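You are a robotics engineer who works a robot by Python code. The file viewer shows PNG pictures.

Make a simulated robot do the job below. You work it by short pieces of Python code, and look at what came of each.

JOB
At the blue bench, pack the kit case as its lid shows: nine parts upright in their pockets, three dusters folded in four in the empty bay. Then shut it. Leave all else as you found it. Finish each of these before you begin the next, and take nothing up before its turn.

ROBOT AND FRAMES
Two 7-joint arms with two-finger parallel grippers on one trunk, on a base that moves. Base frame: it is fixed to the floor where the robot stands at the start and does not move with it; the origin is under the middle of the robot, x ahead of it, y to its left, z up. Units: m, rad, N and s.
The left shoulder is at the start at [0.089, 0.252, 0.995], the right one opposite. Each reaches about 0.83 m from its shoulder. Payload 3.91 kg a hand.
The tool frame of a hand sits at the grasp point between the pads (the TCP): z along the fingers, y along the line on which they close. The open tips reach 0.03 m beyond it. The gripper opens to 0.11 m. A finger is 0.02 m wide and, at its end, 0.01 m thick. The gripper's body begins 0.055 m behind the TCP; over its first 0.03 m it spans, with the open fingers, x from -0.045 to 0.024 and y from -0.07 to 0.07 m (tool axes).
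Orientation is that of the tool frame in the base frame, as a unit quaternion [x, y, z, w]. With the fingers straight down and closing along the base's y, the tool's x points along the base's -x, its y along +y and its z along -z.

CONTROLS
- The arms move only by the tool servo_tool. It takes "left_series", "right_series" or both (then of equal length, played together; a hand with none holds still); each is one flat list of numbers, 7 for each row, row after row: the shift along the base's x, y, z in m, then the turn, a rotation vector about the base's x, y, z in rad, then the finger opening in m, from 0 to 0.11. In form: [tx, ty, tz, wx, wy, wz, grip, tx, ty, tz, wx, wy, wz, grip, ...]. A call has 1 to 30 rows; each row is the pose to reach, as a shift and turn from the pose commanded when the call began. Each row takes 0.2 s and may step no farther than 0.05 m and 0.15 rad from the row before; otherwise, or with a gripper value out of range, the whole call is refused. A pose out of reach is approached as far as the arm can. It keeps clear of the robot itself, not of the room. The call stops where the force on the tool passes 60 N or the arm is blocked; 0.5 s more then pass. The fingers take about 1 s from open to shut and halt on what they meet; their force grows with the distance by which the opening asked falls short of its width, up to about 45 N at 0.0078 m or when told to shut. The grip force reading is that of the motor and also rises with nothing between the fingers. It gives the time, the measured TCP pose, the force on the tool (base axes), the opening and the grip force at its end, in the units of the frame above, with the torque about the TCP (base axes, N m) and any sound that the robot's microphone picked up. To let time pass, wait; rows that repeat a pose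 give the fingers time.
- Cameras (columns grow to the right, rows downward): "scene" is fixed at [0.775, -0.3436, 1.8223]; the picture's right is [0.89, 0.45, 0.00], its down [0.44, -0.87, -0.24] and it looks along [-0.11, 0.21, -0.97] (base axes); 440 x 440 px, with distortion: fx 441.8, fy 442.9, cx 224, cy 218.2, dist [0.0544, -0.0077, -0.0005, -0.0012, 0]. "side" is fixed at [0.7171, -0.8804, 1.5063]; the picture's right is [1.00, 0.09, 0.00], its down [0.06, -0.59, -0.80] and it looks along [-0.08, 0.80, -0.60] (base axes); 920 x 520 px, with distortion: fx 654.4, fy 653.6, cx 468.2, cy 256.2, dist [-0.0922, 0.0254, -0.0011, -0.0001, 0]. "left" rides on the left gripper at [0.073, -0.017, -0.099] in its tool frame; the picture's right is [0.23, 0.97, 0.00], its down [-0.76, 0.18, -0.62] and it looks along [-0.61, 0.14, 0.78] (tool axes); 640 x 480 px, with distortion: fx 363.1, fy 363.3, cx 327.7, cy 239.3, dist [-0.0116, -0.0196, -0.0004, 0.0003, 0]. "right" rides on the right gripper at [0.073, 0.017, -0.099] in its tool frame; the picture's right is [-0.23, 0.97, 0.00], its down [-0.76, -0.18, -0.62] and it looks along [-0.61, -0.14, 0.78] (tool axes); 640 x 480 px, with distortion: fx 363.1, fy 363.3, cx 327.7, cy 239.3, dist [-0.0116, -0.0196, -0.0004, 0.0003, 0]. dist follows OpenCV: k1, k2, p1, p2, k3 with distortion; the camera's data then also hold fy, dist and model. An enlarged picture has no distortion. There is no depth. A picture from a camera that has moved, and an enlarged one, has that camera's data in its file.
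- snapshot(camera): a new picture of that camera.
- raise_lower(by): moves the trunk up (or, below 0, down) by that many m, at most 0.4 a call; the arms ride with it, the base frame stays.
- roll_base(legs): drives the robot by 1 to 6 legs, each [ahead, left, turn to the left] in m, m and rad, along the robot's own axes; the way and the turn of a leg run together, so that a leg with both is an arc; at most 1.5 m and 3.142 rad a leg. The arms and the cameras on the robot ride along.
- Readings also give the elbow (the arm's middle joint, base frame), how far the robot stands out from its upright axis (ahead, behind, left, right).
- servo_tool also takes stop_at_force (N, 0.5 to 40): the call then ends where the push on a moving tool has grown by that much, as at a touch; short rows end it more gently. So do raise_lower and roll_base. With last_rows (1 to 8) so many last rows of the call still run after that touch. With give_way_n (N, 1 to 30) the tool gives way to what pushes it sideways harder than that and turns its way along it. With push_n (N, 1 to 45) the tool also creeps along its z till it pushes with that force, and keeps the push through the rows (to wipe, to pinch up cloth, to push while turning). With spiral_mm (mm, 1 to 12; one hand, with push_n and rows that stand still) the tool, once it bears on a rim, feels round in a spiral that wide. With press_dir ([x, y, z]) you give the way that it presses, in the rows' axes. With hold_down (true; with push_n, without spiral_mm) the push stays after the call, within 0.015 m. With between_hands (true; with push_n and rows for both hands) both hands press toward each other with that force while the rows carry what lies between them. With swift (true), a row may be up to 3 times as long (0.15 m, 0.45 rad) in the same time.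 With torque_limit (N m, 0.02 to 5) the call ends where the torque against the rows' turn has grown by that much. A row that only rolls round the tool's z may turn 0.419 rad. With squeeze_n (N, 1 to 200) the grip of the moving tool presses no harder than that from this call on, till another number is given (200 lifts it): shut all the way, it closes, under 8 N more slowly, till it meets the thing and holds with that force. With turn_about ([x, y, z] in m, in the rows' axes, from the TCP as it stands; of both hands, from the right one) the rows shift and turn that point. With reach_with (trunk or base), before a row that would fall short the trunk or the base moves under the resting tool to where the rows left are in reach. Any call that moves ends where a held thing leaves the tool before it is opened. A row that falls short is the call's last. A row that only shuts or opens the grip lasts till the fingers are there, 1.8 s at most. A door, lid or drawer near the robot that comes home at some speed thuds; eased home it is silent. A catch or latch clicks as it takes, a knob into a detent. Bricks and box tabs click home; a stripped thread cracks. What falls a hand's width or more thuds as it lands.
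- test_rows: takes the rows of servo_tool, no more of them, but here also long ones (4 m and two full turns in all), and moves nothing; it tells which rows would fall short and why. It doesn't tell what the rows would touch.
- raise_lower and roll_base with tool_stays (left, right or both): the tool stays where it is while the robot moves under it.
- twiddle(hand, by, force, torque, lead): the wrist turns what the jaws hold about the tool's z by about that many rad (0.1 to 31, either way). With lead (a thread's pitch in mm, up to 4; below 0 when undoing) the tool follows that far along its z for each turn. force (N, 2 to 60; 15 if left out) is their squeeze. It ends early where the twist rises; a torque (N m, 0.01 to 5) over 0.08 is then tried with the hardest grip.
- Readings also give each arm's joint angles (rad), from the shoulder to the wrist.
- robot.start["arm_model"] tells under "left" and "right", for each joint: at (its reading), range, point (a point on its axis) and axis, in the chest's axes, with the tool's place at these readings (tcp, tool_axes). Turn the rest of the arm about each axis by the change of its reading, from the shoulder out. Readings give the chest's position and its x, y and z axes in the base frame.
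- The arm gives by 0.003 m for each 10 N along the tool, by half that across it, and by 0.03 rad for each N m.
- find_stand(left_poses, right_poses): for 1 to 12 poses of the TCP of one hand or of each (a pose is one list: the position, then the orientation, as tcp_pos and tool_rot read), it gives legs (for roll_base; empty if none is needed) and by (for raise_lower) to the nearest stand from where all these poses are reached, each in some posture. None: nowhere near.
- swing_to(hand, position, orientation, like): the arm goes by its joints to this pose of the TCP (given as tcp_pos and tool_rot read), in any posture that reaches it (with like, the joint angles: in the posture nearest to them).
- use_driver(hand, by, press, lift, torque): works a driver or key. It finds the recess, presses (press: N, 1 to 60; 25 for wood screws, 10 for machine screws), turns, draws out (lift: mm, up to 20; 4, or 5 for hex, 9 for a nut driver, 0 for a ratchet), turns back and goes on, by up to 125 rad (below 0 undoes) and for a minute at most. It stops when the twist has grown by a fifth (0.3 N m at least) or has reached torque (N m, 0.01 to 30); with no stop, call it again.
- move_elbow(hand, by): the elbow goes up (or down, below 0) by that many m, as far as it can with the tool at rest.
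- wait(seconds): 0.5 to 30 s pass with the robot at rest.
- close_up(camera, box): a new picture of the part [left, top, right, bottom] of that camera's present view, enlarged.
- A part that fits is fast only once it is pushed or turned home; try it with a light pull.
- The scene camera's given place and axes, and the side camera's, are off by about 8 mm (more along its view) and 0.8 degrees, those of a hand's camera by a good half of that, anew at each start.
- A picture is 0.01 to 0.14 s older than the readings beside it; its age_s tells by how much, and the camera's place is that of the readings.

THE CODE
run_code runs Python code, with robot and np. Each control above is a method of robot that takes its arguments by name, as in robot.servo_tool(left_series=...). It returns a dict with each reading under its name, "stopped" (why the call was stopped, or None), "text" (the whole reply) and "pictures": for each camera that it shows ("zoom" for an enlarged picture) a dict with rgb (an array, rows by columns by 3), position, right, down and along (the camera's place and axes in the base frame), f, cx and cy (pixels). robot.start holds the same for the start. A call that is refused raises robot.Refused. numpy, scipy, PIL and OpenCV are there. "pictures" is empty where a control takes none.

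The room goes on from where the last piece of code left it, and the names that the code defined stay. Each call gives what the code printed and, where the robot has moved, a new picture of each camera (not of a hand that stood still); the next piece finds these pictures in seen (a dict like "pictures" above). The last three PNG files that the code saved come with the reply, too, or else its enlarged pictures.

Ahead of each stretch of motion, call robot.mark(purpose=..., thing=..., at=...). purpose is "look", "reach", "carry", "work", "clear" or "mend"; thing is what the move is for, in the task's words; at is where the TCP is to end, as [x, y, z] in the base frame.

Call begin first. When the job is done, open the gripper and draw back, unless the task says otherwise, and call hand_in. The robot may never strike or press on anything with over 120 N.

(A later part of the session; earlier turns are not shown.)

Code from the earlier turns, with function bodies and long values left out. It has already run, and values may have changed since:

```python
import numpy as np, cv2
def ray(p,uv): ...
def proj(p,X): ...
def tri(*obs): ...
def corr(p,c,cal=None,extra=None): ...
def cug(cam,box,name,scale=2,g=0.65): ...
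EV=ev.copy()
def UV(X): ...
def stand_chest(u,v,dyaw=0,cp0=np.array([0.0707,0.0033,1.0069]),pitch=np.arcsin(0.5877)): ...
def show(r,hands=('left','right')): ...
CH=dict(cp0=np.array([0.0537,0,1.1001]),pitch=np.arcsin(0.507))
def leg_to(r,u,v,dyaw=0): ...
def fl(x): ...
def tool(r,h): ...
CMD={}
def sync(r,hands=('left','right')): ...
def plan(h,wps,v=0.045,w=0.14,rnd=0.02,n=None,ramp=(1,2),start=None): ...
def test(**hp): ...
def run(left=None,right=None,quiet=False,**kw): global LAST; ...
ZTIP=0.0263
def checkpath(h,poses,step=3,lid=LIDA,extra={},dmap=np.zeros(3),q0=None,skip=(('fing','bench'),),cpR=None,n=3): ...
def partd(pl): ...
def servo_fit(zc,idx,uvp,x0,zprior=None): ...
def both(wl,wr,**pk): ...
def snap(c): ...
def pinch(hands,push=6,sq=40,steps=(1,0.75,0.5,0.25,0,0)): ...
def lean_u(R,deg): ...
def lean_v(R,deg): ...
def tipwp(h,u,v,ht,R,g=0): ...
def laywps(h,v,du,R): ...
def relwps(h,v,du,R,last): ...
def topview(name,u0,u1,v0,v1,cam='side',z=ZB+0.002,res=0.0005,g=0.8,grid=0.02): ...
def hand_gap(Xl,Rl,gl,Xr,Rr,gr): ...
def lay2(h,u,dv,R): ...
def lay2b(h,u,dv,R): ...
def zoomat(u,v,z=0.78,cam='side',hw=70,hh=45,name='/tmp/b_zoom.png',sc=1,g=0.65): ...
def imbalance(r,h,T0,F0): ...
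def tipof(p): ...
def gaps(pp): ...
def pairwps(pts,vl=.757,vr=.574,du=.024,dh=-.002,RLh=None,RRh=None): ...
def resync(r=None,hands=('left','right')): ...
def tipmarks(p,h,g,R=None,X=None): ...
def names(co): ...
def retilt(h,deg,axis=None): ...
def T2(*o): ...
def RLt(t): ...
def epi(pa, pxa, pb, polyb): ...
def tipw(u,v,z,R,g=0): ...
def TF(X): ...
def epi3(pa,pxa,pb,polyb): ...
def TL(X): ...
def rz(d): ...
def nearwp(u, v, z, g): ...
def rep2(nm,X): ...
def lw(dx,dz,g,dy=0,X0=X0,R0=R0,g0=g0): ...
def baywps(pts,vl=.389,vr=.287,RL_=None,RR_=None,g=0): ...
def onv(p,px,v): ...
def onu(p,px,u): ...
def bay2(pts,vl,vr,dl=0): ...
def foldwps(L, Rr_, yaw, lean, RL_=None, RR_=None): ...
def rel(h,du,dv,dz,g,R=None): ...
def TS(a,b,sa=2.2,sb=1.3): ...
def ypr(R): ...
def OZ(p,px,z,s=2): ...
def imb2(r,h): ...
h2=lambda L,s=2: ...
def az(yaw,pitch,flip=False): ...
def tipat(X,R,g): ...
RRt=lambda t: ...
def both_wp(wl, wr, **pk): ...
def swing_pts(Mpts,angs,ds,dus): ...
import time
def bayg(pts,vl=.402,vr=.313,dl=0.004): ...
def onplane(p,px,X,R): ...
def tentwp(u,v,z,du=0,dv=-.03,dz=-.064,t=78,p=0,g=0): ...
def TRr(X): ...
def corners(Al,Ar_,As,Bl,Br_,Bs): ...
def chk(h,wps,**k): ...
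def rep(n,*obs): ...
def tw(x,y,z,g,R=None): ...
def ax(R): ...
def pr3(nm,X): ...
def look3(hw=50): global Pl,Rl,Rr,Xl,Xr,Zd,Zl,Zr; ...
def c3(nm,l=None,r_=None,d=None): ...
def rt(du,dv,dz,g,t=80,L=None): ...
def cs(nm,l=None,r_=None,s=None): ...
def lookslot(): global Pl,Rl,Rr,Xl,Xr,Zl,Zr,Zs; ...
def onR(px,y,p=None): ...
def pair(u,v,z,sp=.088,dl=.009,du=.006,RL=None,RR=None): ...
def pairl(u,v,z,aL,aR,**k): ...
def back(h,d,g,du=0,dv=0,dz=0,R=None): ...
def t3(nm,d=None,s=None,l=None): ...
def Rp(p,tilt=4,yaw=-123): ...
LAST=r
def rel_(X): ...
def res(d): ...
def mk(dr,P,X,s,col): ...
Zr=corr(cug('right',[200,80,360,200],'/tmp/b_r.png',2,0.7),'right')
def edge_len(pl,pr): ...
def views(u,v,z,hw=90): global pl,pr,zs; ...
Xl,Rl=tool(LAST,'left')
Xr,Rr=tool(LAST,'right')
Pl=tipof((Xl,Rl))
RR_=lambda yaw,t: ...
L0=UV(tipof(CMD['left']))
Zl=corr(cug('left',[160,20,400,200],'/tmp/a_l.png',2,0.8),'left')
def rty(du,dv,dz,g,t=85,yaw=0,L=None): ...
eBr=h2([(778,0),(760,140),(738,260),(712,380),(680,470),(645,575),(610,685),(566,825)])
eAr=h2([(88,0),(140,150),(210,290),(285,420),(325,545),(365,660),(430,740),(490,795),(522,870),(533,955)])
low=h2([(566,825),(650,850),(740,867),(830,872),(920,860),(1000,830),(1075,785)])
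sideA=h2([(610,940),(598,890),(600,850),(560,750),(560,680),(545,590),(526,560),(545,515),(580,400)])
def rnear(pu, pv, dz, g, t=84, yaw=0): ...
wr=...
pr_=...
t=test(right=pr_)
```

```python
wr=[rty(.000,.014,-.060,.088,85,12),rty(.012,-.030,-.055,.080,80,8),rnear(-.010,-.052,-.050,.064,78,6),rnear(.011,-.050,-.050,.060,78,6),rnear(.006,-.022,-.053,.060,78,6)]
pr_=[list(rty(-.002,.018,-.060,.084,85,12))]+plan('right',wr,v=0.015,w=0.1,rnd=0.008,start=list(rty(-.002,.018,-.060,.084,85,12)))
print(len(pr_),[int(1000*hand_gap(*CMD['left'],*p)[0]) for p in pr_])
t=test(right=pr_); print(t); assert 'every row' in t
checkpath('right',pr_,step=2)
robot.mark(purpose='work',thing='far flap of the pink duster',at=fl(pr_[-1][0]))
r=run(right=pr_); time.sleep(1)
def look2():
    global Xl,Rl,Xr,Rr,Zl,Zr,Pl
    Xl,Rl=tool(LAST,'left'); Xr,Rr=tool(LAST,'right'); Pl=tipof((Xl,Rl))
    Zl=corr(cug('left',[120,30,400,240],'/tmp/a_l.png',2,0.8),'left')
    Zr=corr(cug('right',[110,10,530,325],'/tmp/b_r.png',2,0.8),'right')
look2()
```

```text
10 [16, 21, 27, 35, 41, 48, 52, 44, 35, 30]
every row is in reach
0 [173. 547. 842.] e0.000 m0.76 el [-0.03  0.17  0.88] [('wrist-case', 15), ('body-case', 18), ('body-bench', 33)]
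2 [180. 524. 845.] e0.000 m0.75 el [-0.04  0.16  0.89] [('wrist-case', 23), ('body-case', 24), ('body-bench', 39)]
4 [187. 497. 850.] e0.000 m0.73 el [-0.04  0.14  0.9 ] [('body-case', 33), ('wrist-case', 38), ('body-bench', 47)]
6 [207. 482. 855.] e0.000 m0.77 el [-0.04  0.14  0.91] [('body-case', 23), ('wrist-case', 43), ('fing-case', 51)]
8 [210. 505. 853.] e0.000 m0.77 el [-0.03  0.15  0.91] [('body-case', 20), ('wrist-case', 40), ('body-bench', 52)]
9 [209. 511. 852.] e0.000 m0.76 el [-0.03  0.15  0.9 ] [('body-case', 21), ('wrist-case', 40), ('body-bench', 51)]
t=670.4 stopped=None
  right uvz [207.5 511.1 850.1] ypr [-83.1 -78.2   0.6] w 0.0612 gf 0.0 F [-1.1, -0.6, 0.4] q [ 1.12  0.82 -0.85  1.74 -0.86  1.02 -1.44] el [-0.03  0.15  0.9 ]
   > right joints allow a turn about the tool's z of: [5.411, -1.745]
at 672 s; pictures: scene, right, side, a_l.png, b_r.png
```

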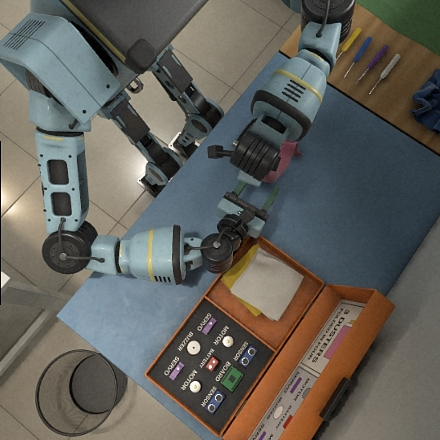

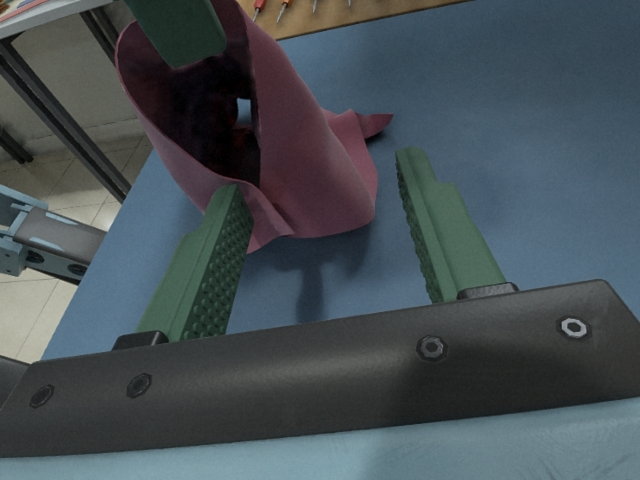

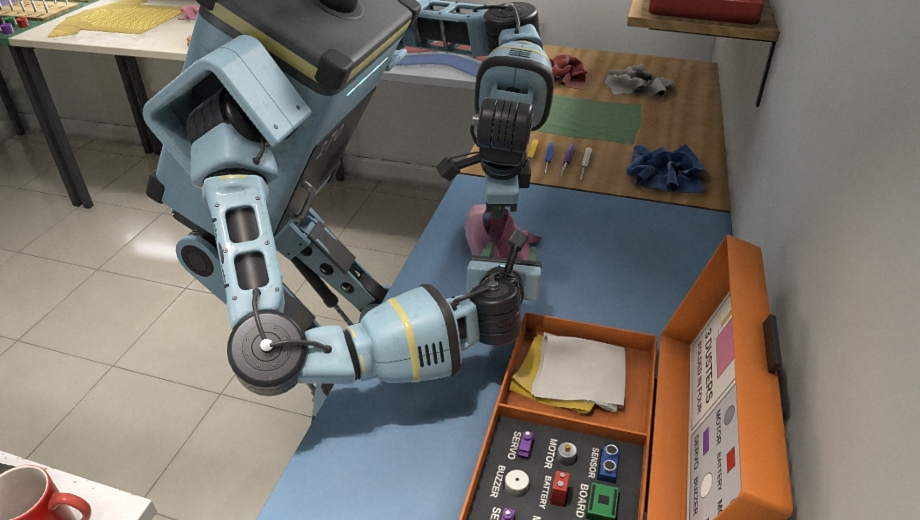

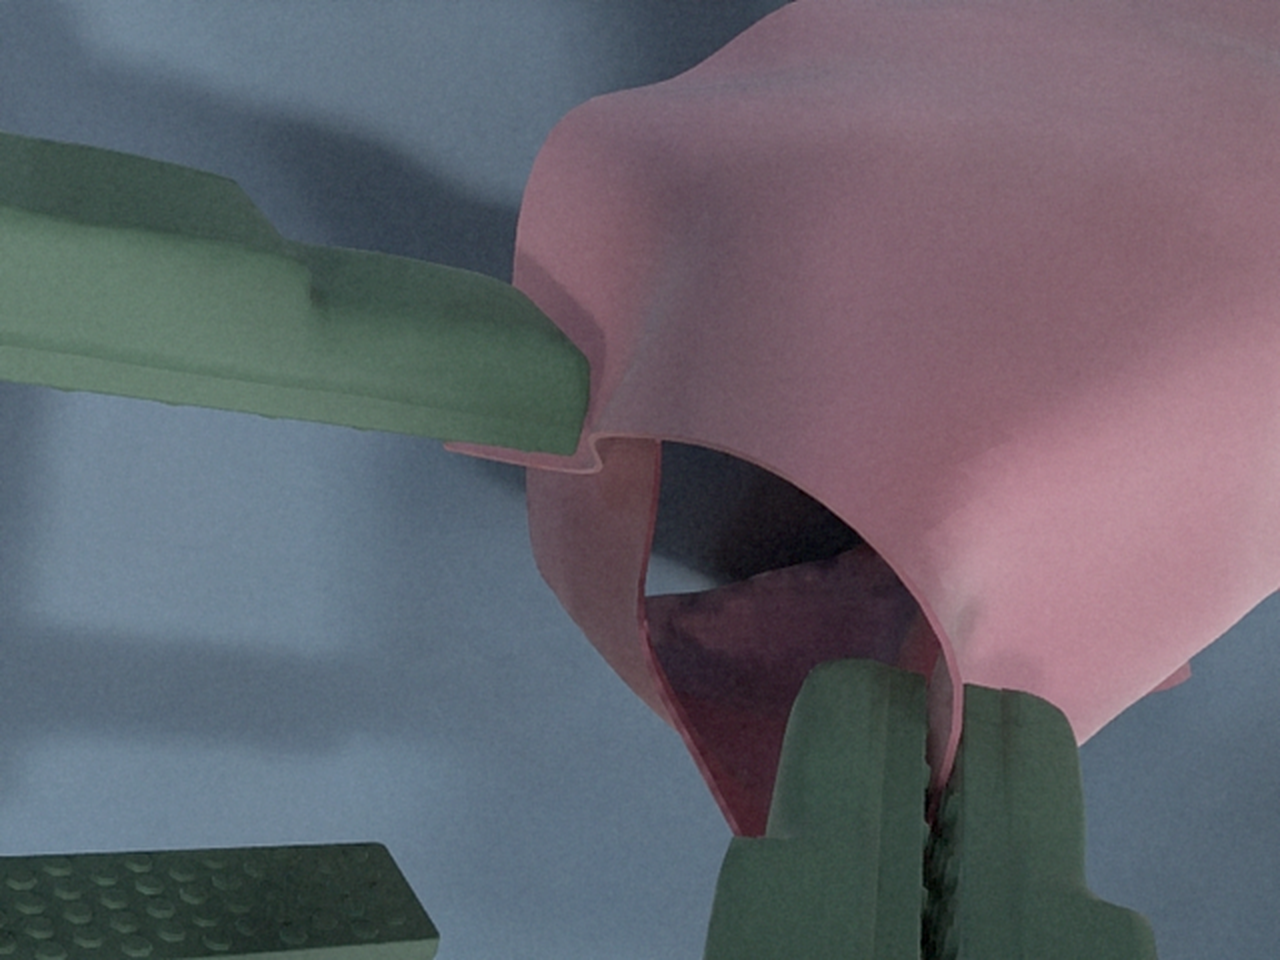

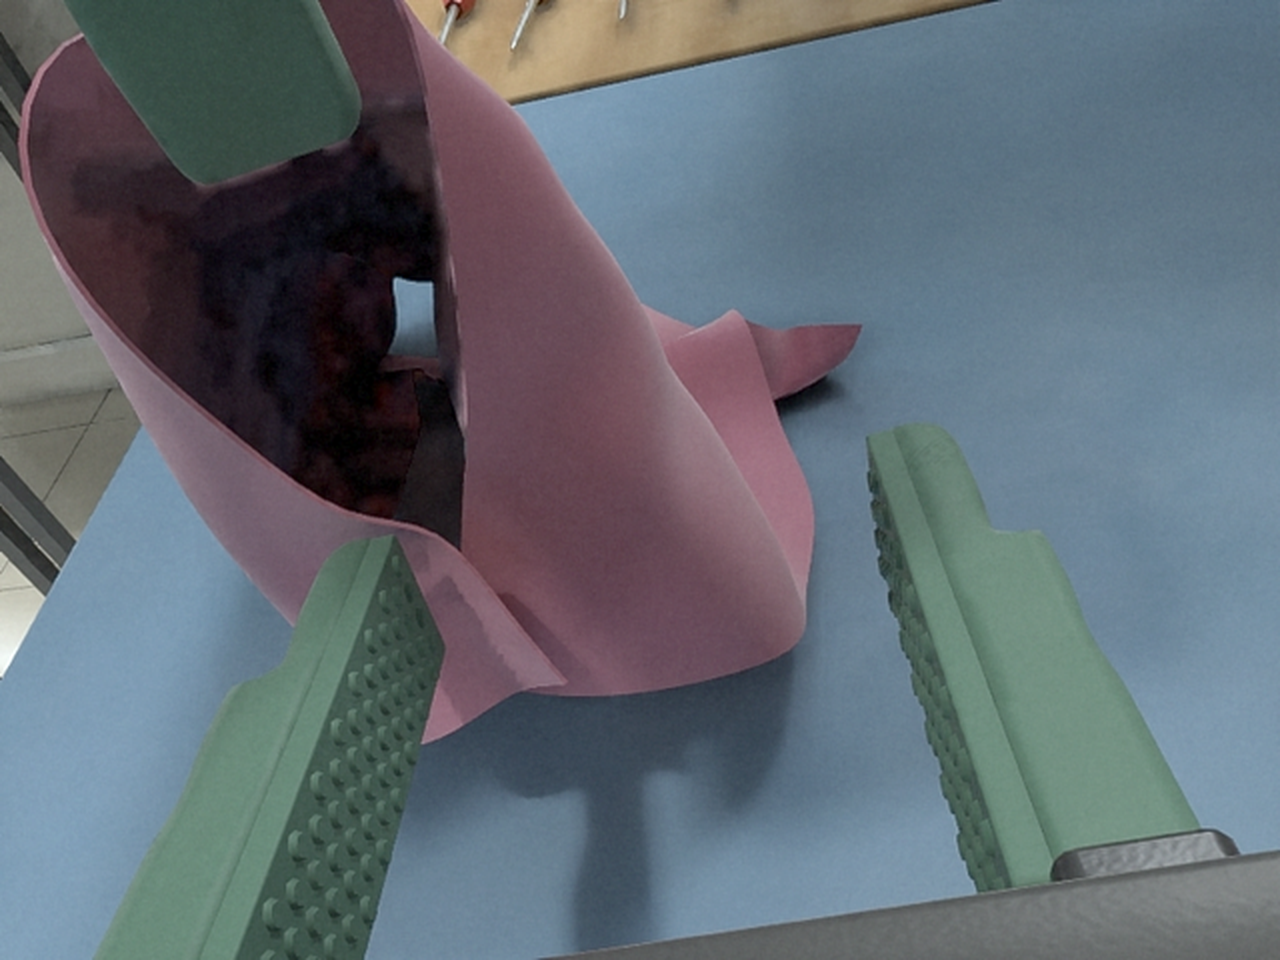

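```python
wr=[rnear(.000,-.045,-.050,.060,78,6),rnear(-.002,-.066,-.040,.060,78,6)]
pr_=plan('right',wr,v=0.014,w=0.1,rnd=0.008)
t=test(right=pr_); assert 'every row' in t
robot.mark(purpose='mend',thing='near flap of the pink duster',at=fl(pr_[-1][0]))
r=run(right=pr_); time.sleep(1.5)
look2()
```

```text
t=673.0 stopped=None
  right uvz [199.6 467.1 863.1] ypr [-82.9 -78.2   0.9] w 0.0612 gf 0.1 F [-1.1, -0.2, 0.1] q [ 1.07  0.92 -0.78  1.77 -0.78  1.08 -1.47] el [-0.05  0.13  0.92]
   > right joints allow a turn about the tool's z of: [5.411, -1.745]
at 673 s; pictures: scene, right, side, a_l.png, b_r.png
```

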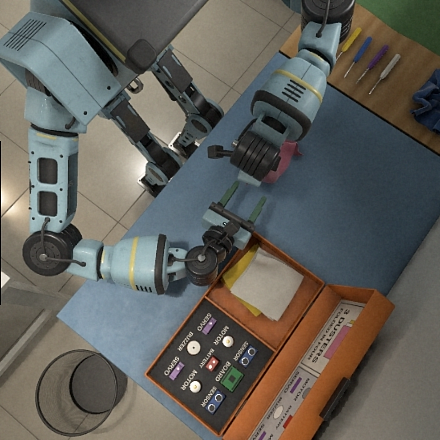

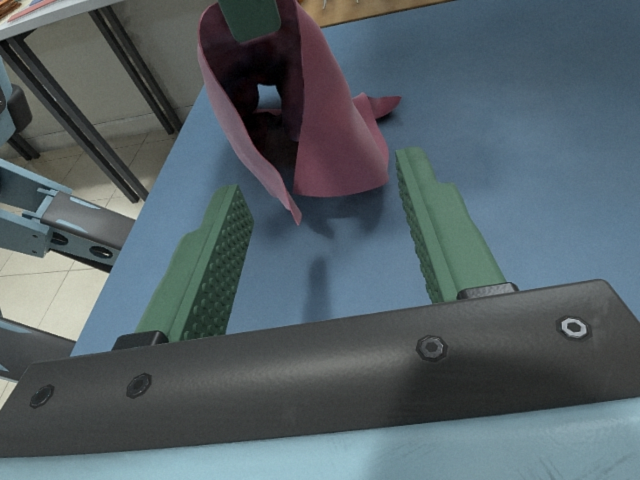

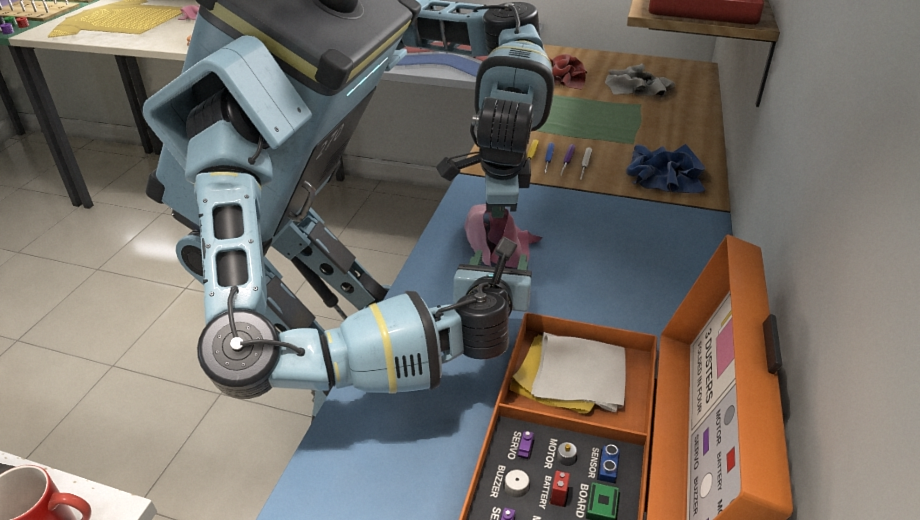

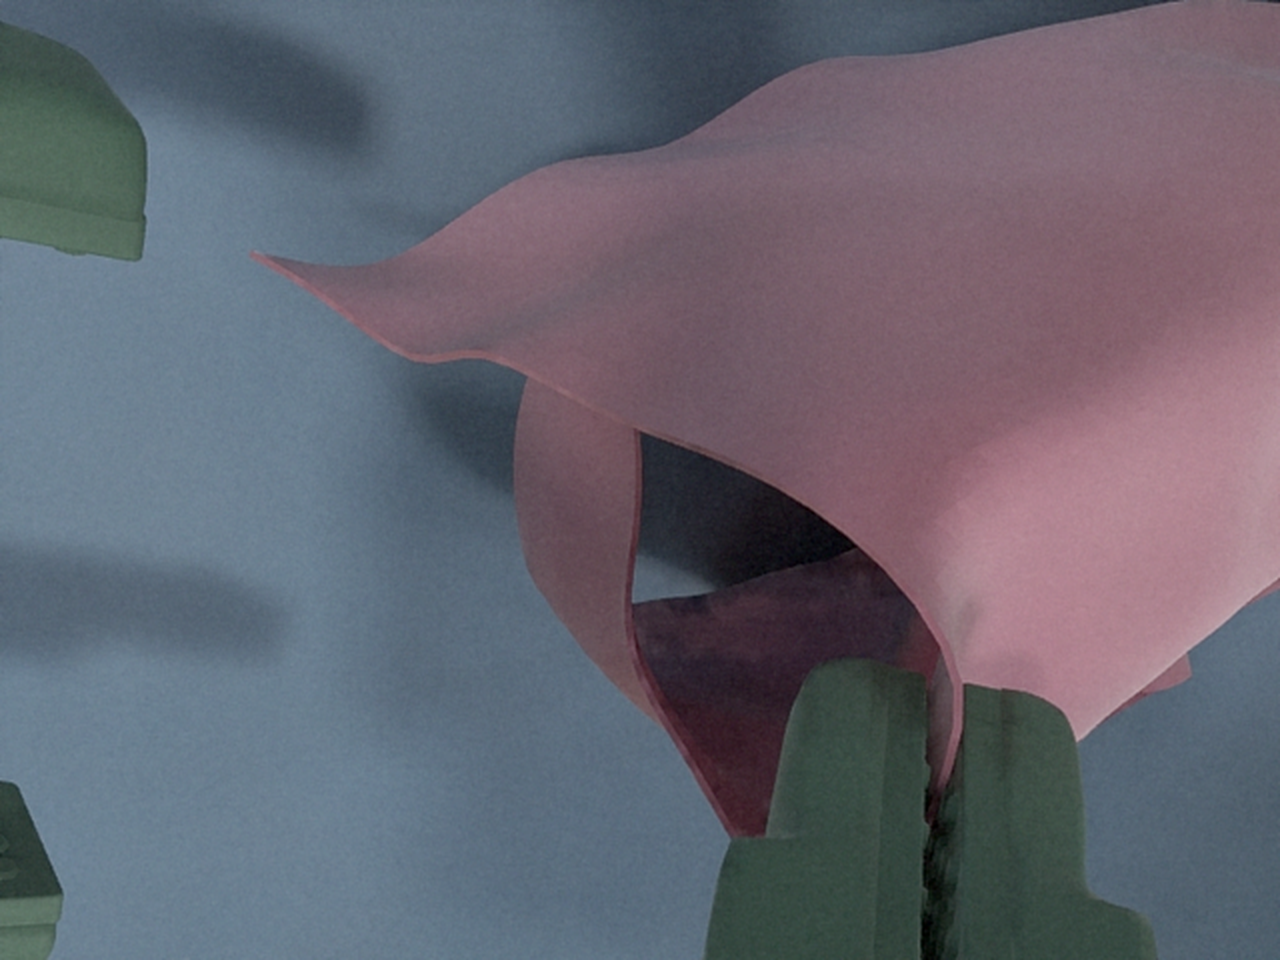

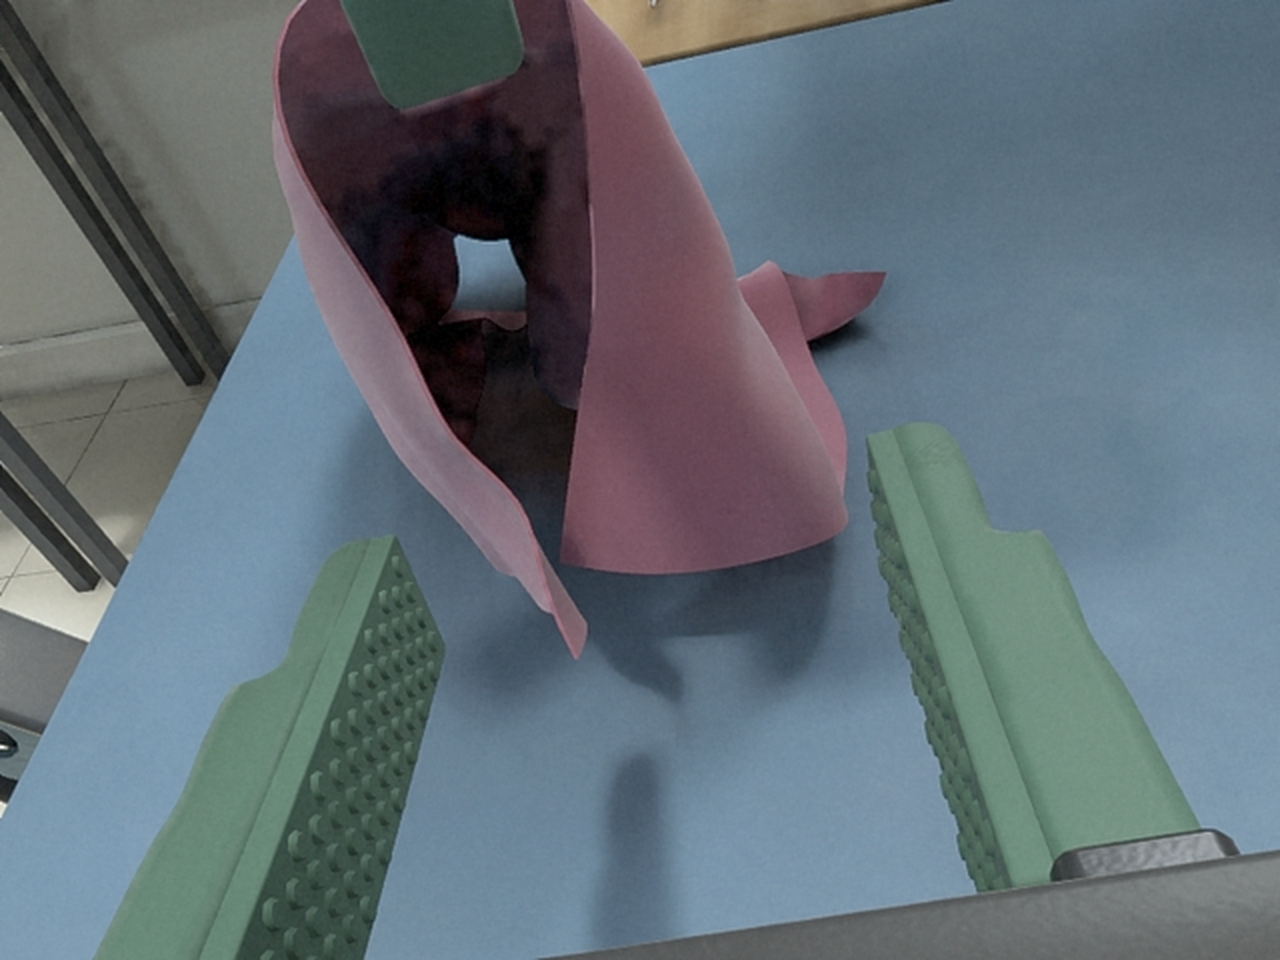

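```python
g=LAST['right_gripper_width']
for y in (-g/2,g/2):
    for x in (.01,-.01):
        X=Xr+Rr.apply([x,y,ZTIP]); print(x,round(y,3),np.round((UV(X)-UV(Pl))*1000),np.round(proj(Zl,[X])[0]*2),np.round(proj(Zr,[X])[0]*2))
pr3('near top corner',tri((Zl,(138/2,260/2)),(Zr,(392/2,537/2)))[0])
A=c3('A',(252,255),(577,658))
eAr=h2([(300,0),(277,70),(285,140),(330,230),(385,305),(425,390),(470,450),(515,495),(545,565),(560,610),(577,658)])
for p in h2([(945,640),(890,575),(790,495),(700,450),(635,428),(550,385),(485,356),(425,360),(340,310)]):
    X=epi3(Zl,p,Zr,eAr); pr3('eA %s'%np.round(proj(Zr,[X])[0]*2),X)
eBr=h2([(572,0),(585,130),(592,230),(592,320),(578,410),(568,500),(562,562)])
for p in h2([(725,820),(680,740),(640,660),(631,610),(637,520),(638,435)]):
    X=epi3(Zl,p,Zr,eBr); pr3('eB %s'%np.round(proj(Zr,[X])[0]*2),X)
low=h2([(562,562),(620,573),(690,574),(760,560),(840,535),(846,520)])
for p in h2([(527,380),(514,460),(520,530),(540,590),(600,665),(650,715)]):
    X=epi3(Zl,p,Zr,low); pr3('low %s'%np.round(proj(Zr,[X])[0]*2),X)
```

```text
0.01 -0.031 [ -4. -64. -33.] [124. 330.] [396. 520.]
-0.01 -0.031 [ -3. -68. -52.] [ 59. 230.] [449. 640.]
0.01 0.031 [ 57. -58. -33.] [ 50. 940.] [860. 422.]
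-0.01 0.031 [ 58. -62. -52.] [  3. 819.] [877. 557.]
near top corner [ -7. -63. -37.] 74
A rel left tip [  4. -48. -83.] 96 in right [-36.3 -21.9  52.1] [0.0013, 0.0013]
eA [285.  46.] [-15. -10.   7.] 20
eA [280.  98.] [-17. -14.   3.] 22
eA [312. 193.] [-17. -19.  -9.] 27
eA [369. 283.] [-13. -21. -22.] 34
eA [399. 335.] [-11. -25. -30.] 40
eA [445. 416.] [ -8. -28. -43.] 52
eA [520. 508.] [ -2. -29. -63.] 69
eA [529. 527.] [  0. -34. -63.] 71
eA [558. 604.] [  2. -40. -75.] 86
eB [587. 164.] [ 20.  -5. -19.] 28
eB [592. 241.] [ 18.  -7. -29.] 35
eB [592. 311.] [ 16. -10. -40.] 44
eB [588. 347.] [ 13. -11. -46.] 49
eB [579. 404.] [  8.  -9. -58.] 59
eB [573. 457.] [  3.  -7. -70.] 71
low [640. 573.] [  9. -12. -98.] 99
low [707. 571.] [  22.   -8. -103.] 106
low [763. 559.] [  33.   -2. -107.] 112
low [812. 544.] [  43.    5. -112.] 120
low [852. 511.] [  52.   18. -115.] 128
low [863. 491.] [  54.   26. -116.] 131
at 673 s; pictures: none, as the robot has not moved
```

```python
Zl2=corr(cug('left',[300,10,540,190],'/tmp/a_l.png',2,0.7),'left')
Zr2=corr(cug('right',[230,50,430,200],'/tmp/b_r.png',2,0.5),'right')
Zs=zoomat(.18,.63,.80,'scene',36,36,'/tmp/c_s.png',2,0.7)
```

```text
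at 673 s; pictures: a_l.png, b_r.png, c_s.png
```

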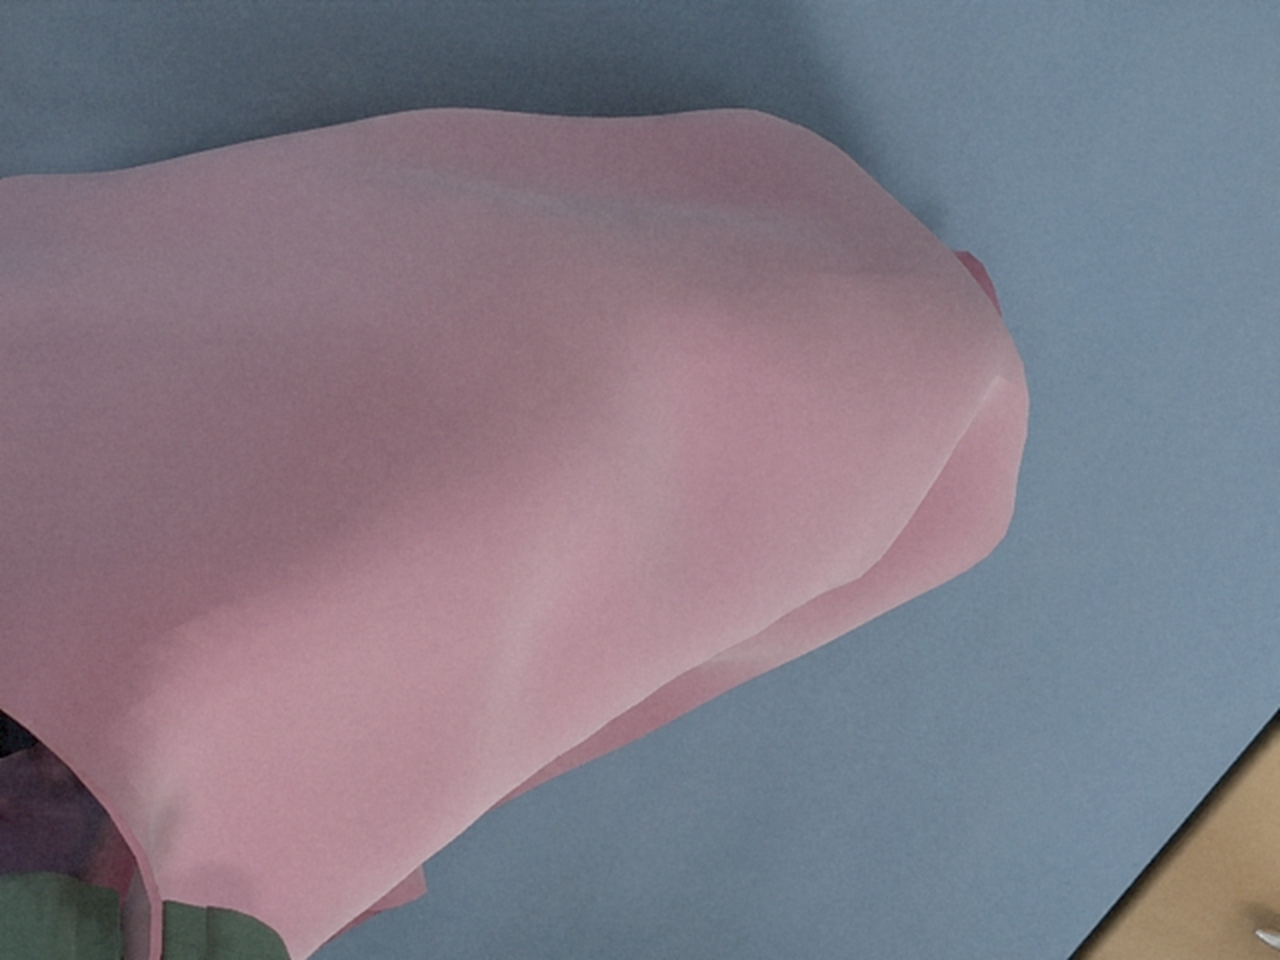

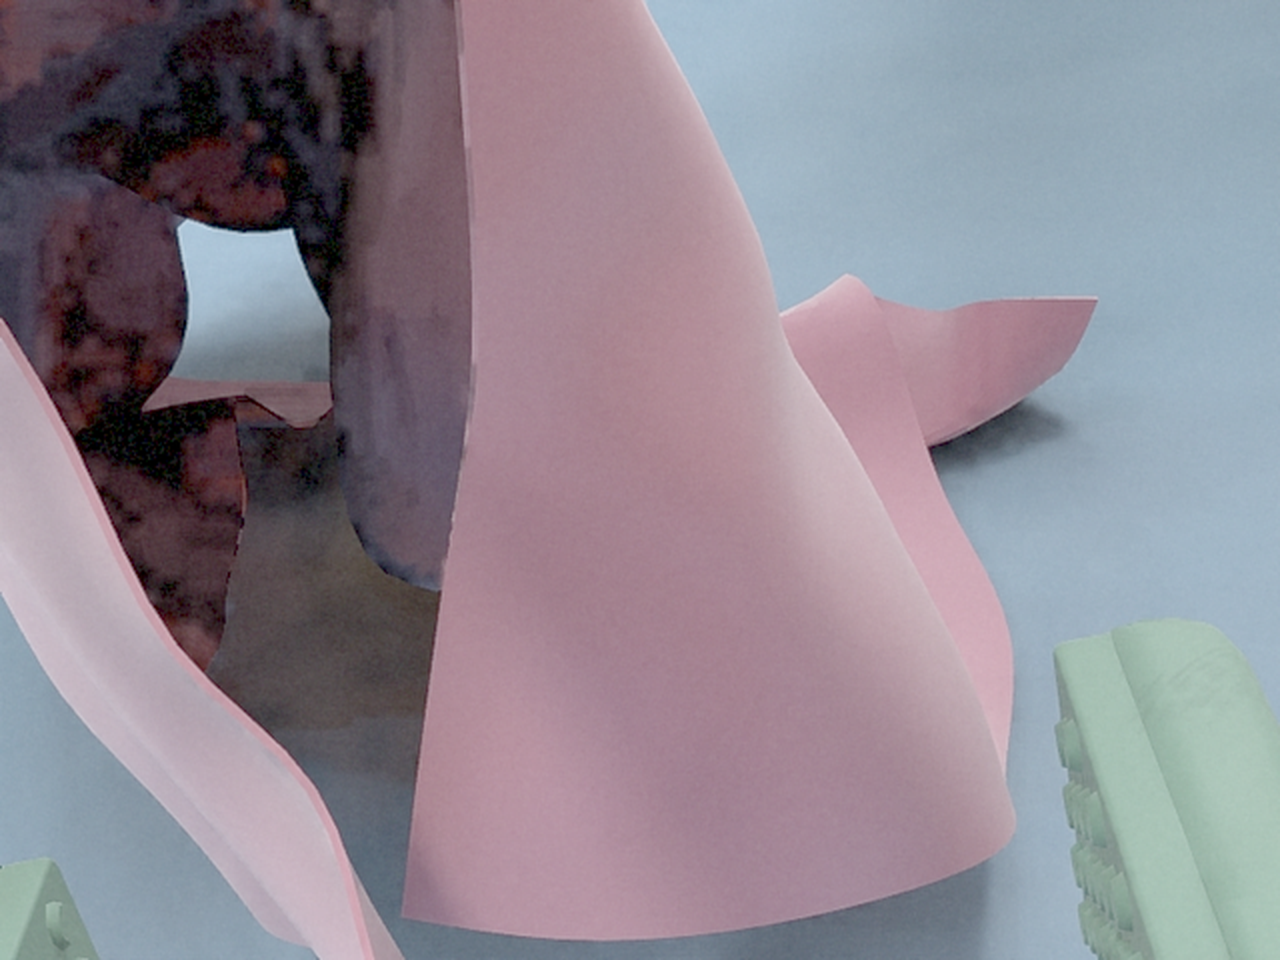

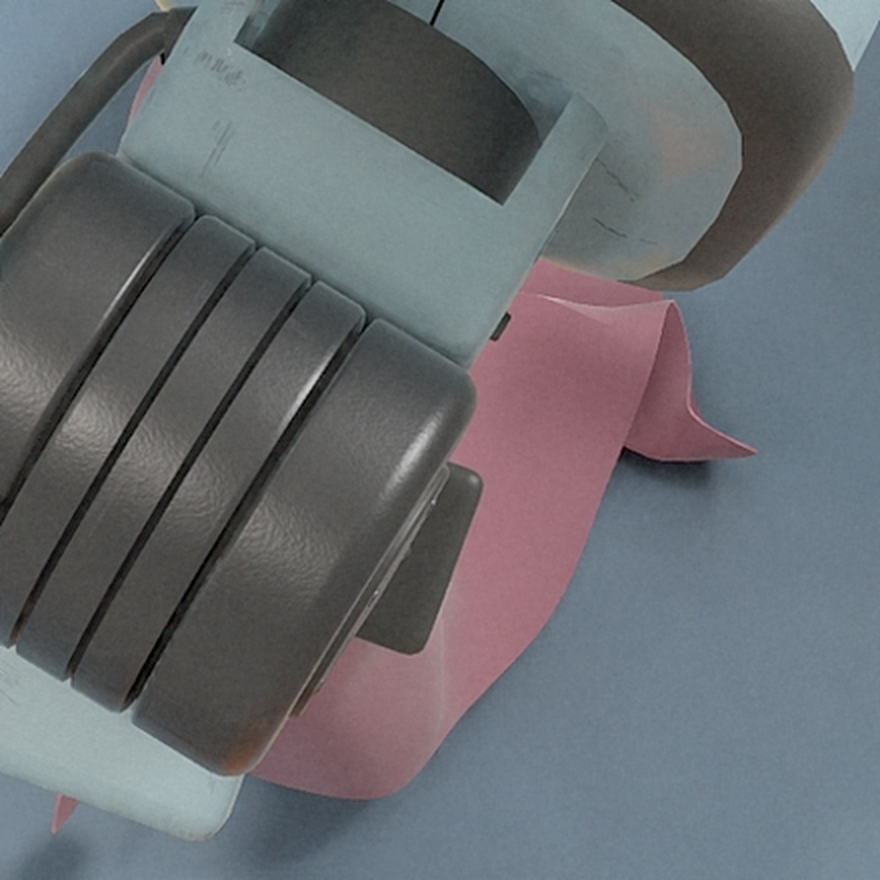

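```python
for dvv in (0,-.05,-.10,-.151):
    cpR=stand_chest(-.248,.634+dvv,0,**CH)
    for h in ('left','right'):
        X,R,g=CMD[h]; checkpath(h,[(X+dvv*EV,R,g)],1,cpR=cpR,n=3)
print(leg_to(LAST,-.248,.483))
```

```text
0 [173. 545. 924.] e0.000 m0.13 el [0.14 0.78 1.12] [('elbow-shelf', 155), ('upper-shelf', 160), ('fing-case', 160)]
0 [201. 467. 865.] e0.000 m0.73 el [-0.05  0.13  0.92] [('body-case', 35), ('wrist-case', 55), ('fing-case', 58)]
0 [173. 495. 924.] e0.000 m0.13 el [0.14 0.73 1.12] [('fing-case', 129), ('body-case', 155), ('elbow-shelf', 183)]
0 [201. 417. 865.] e0.000 m0.73 el [-0.05  0.08  0.92] [('body-case', 35), ('fing-case', 48), ('wrist-case', 55)]
0 [173. 445. 924.] e0.000 m0.13 el [0.14 0.68 1.12] [('fing-case', 114), ('body-case', 155), ('body-bench', 188)]
0 [201. 367. 865.] e0.000 m0.73 el [-0.05  0.03  0.92] [('body-case', 35), ('fing-case', 47), ('wrist-case', 55)]
0 [173. 394. 924.] e0.000 m0.13 el [0.14 0.63 1.12] [('fing-case', 113), ('body-case', 155), ('body-bench', 188)]
0 [201. 316. 865.] e0.000 m0.73 el [-0.05 -0.02  0.92] [('body-case', 35), ('fing-case', 47), ('wrist-case', 55)]
[0.00030075414720086426, -0.15129343810503978, 0.002098603259719861]
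at 673 s; pictures: none, as the robot has not moved
```

```python
robot.mark(purpose='work',thing='draw out the tail of the pink duster',at=fl(CMD['left'][0]-.151*EV))
leg=leg_to(LAST,-.248,.483)
r=robot.roll_base(legs=[leg]); sync(r); LAST=r; show(r); print(np.round(UV(np.array(list(r['robot x, y, heading'][:2])+[0])),3))
L0=UV(tipof(CMD['left'])); time.sleep(1)
look2()
Zs=zoomat(.18,.50,.80,'scene',55,55,'/tmp/c_s.png',2,0.7)
```

```text
t=675.4 stopped=None
  left uvz [173.1 394.9 924.5] ypr [16.6 -0.3 23.2] w 0.0018 gf 45.1 F [1.6, -0.1, -1.5] q [ 2.19 -0.24 -1.68  1.25 -1.35  1.88 -1.37] el [0.14 0.62 1.12]
  right uvz [200.  316.9 863. ] ypr [-82.8 -78.1   0.9] w 0.0612 gf 0.1 F [-0.9, -0.3, 0.4] q [ 1.07  0.92 -0.78  1.76 -0.78  1.08 -1.48] el [-0.05 -0.02  0.92]
[-0.248  0.479  0.   ]
at 676 s; pictures: scene, right, left, side, a_l.png, b_r.png, c_s.png
```

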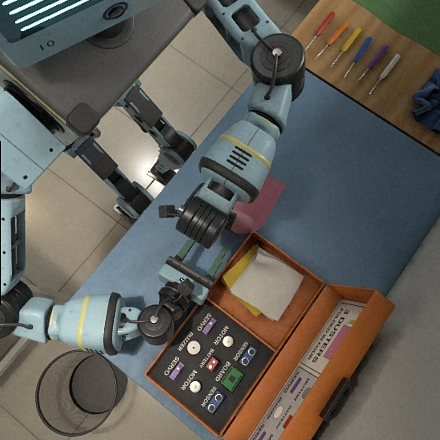

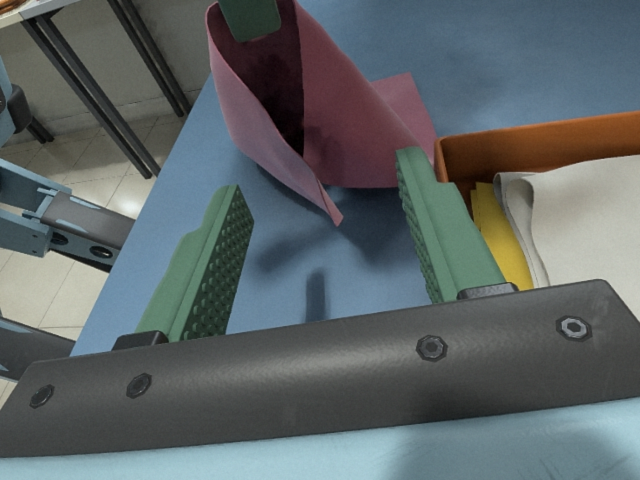

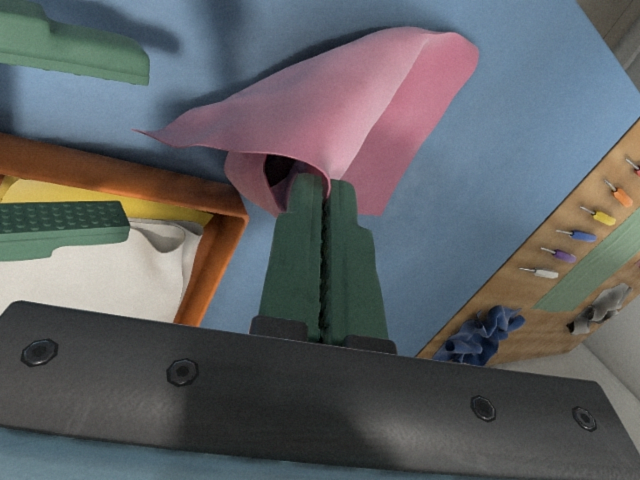

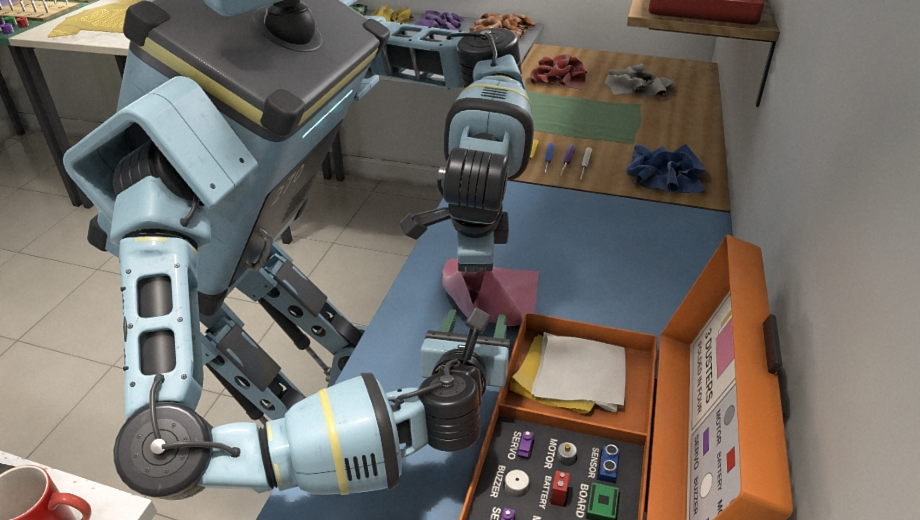

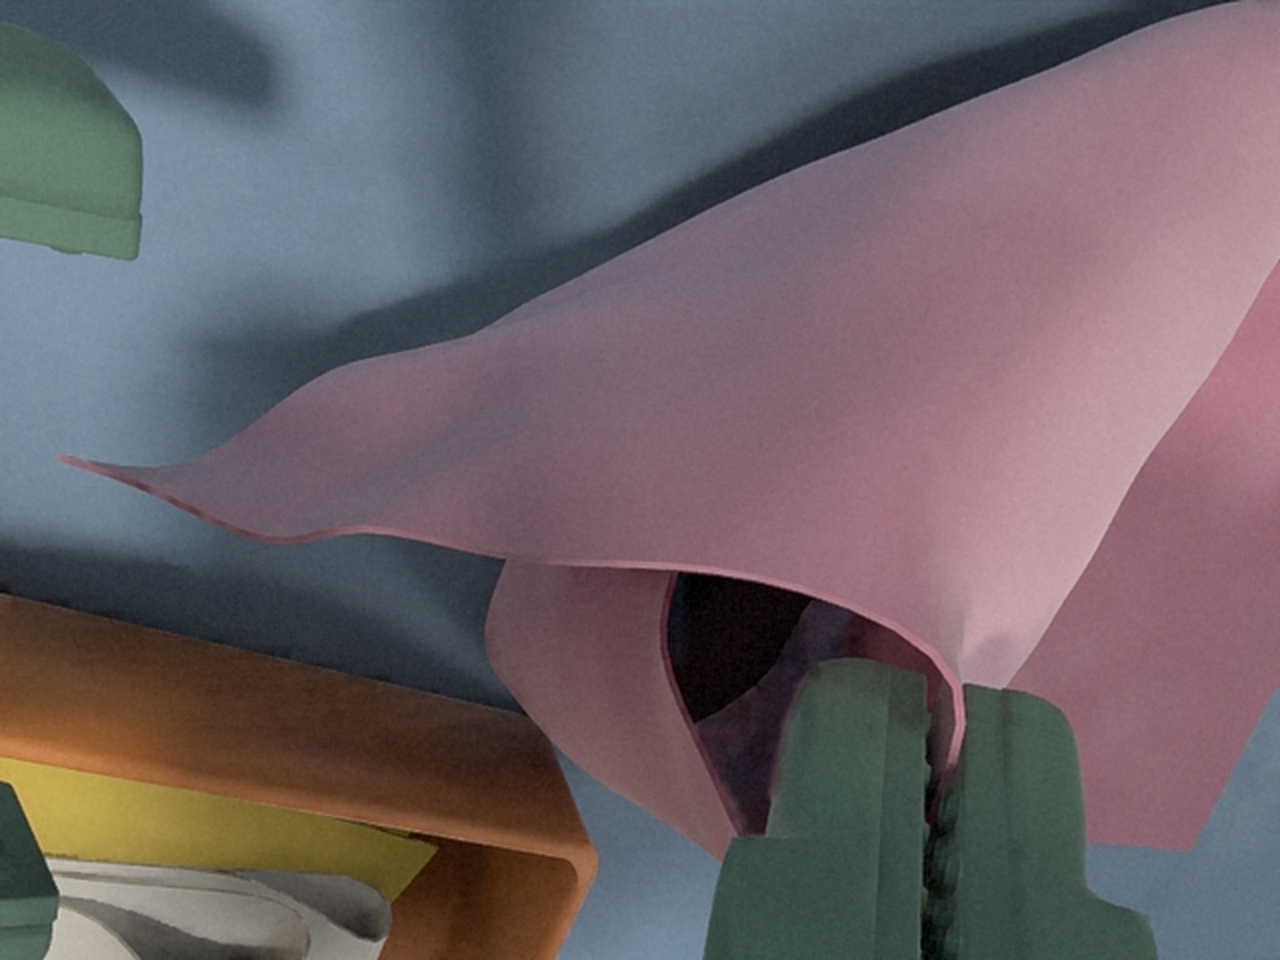

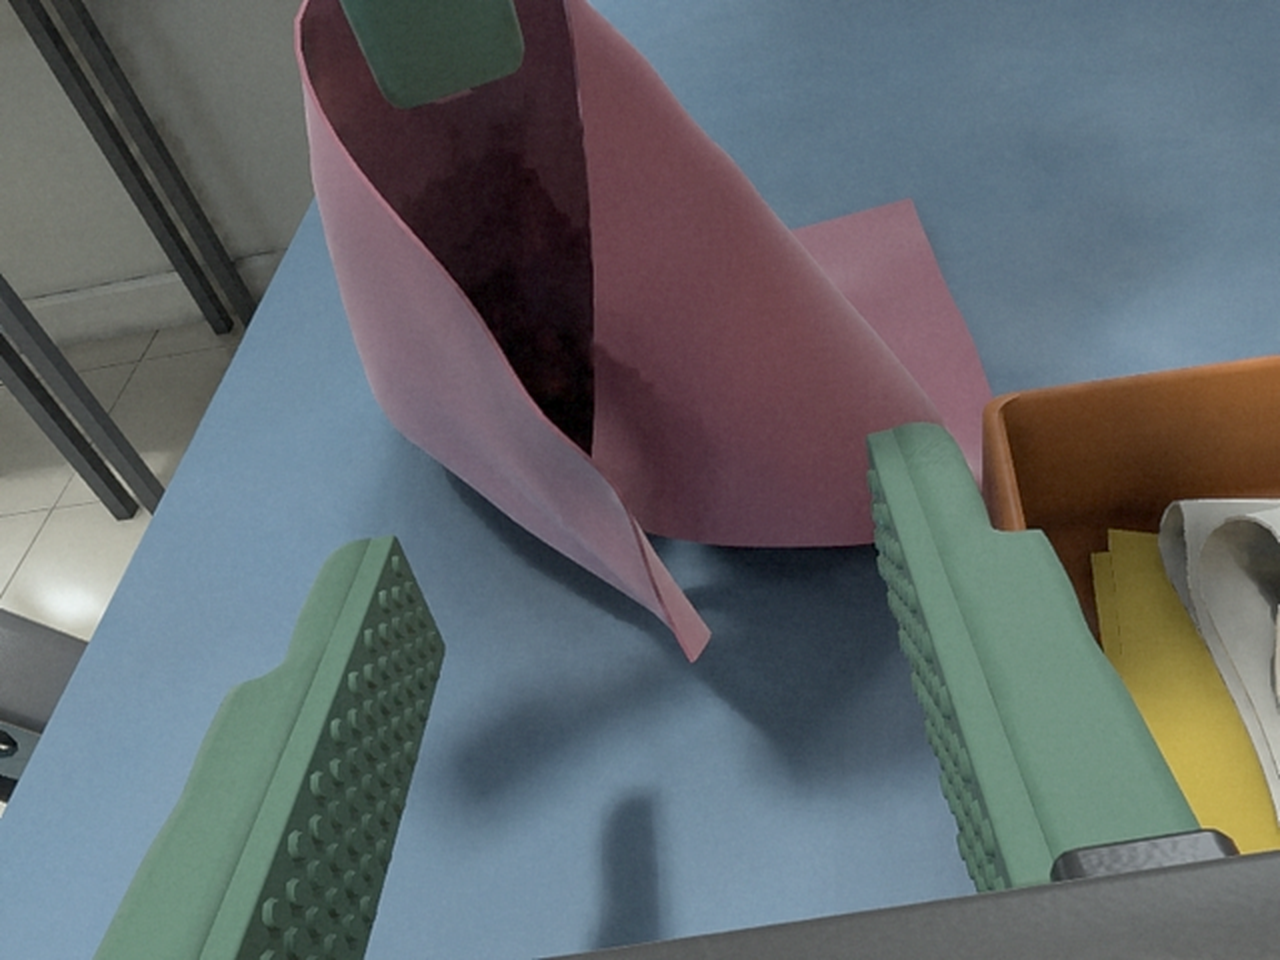

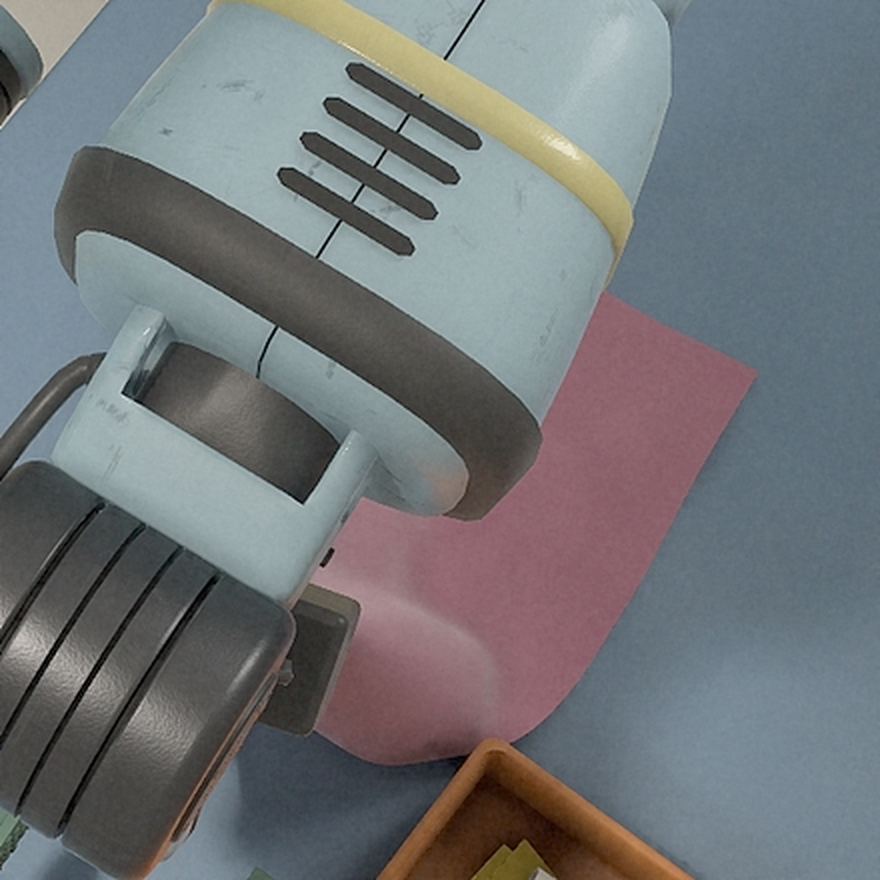

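```python
pr3('near top corner',tri((Zl,(136/2,260/2)),(Zr,(392/2,537/2)))[0])
A=c3('A',(62,458),(695,660))
eAr=h2([(305,0),(298,40),(315,110),(370,190),(435,260),(490,335),(535,405),(600,470),(632,515),(660,590),(695,660)])
for p in h2([(955,690),(900,635),(800,590),(680,568),(510,557),(440,540),(365,528),(280,542),(170,500)]):
    X=epi3(Zl,p,Zr,eAr); pr3('eA %s'%np.round(proj(Zr,[X])[0]*2),X)
eBr=h2([(570,0),(582,130),(591,230),(595,320),(593,400),(590,455),(588,500)])
for p in h2([(735,820),(715,770),(695,720),(668,665),(666,620),(676,575)]):
    X=epi3(Zl,p,Zr,eBr); pr3('eB %s'%np.round(proj(Zr,[X])[0]*2),X)
low=h2([(600,520),(650,533),(720,544),(800,547),(870,543),(950,520)])
for p in h2([(505,565),(486,630),(500,685),(545,740),(620,795),(720,858)]):
    X=epi3(Zl,p,Zr,low); pr3('low %s'%np.round(proj(Zr,[X])[0]*2),X)
pl=snap('left')
for nm,px in (('DB',(385,213)),('tail far',(478,60)),('tail near',(420,28))):
    o,v=ray(pl,px); s=(.771-o[2])/v[2]; pr3(nm,o+s*v)
sA=h2([(695,660),(650,608),(560,545),(470,480),(400,430),(375,395)])
for p in h2([(160,467),(240,435),(335,370),(470,335),(600,265),(780,178),(1000,90)]):
    X=epi3(Zl,p,Zr,sA); pr3('sideA %s'%np.round(proj(Zr,[X])[0]*2),X)
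```

```text
near top corner [ -7. -64. -37.] 74
A rel left tip [ 27. -61. -73.] 99 in right [-29.1   0.4  34.1] [0.0016, 0.0016]
eA [301.  23.] [-12.  -9.   9.] 18
eA [307.  77.] [-13. -12.   3.] 18
eA [346. 155.] [-11. -17.  -6.] 21
eA [430. 256.] [ -3. -20. -21.] 29
eA [503. 355.] [  6. -30. -33.] 45
eA [544. 414.] [ 10. -33. -42.] 54
eA [618. 495.] [ 18. -36. -58.] 70
eA [634. 520.] [ 21. -43. -57.] 74
eA [668. 605.] [ 25. -52. -67.] 89
eB [585. 161.] [ 20.  -4. -19.] 27
eB [589. 208.] [ 18.  -5. -26.] 32
eB [592. 253.] [ 17.  -5. -33.] 37
eB [594. 302.] [ 15.  -7. -40.] 44
eB [594. 335.] [ 13.  -6. -47.] 49
eB [594. 365.] [ 11.  -4. -54.] 55
low [780. 546.] [  37.   -3. -103.] 110
low [840. 545.] [  49.   -1. -107.] 118
low [897. 535.] [  61.    7. -114.] 129
low [952. 517.] [  74.   21. -124.] 146
low [966. 492.] [  78.   35. -129.] 155
low [977. 458.] [  82.   52. -134.] 166
DB [  64.  177. -129.] 229
tail far [ -88.  165. -129.] 228
tail near [ -82.   99. -129.] 182
sideA [677. 639.] [ 25. -53. -75.] 95
sideA [675. 637.] [ 22. -44. -83.] 97
sideA [693. 663.] [  20.  -31. -106.] 112
sideA [684. 647.] [  14.  -13. -121.] 122
sideA [694. 662.] [   7.   13. -156.] 157
sideA [405. 443.] [-29.  -6. -63.] 70
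sideA [403. 441.] [-46.  24. -84.] 98
at 676 s; pictures: none, as the robot has not moved
```

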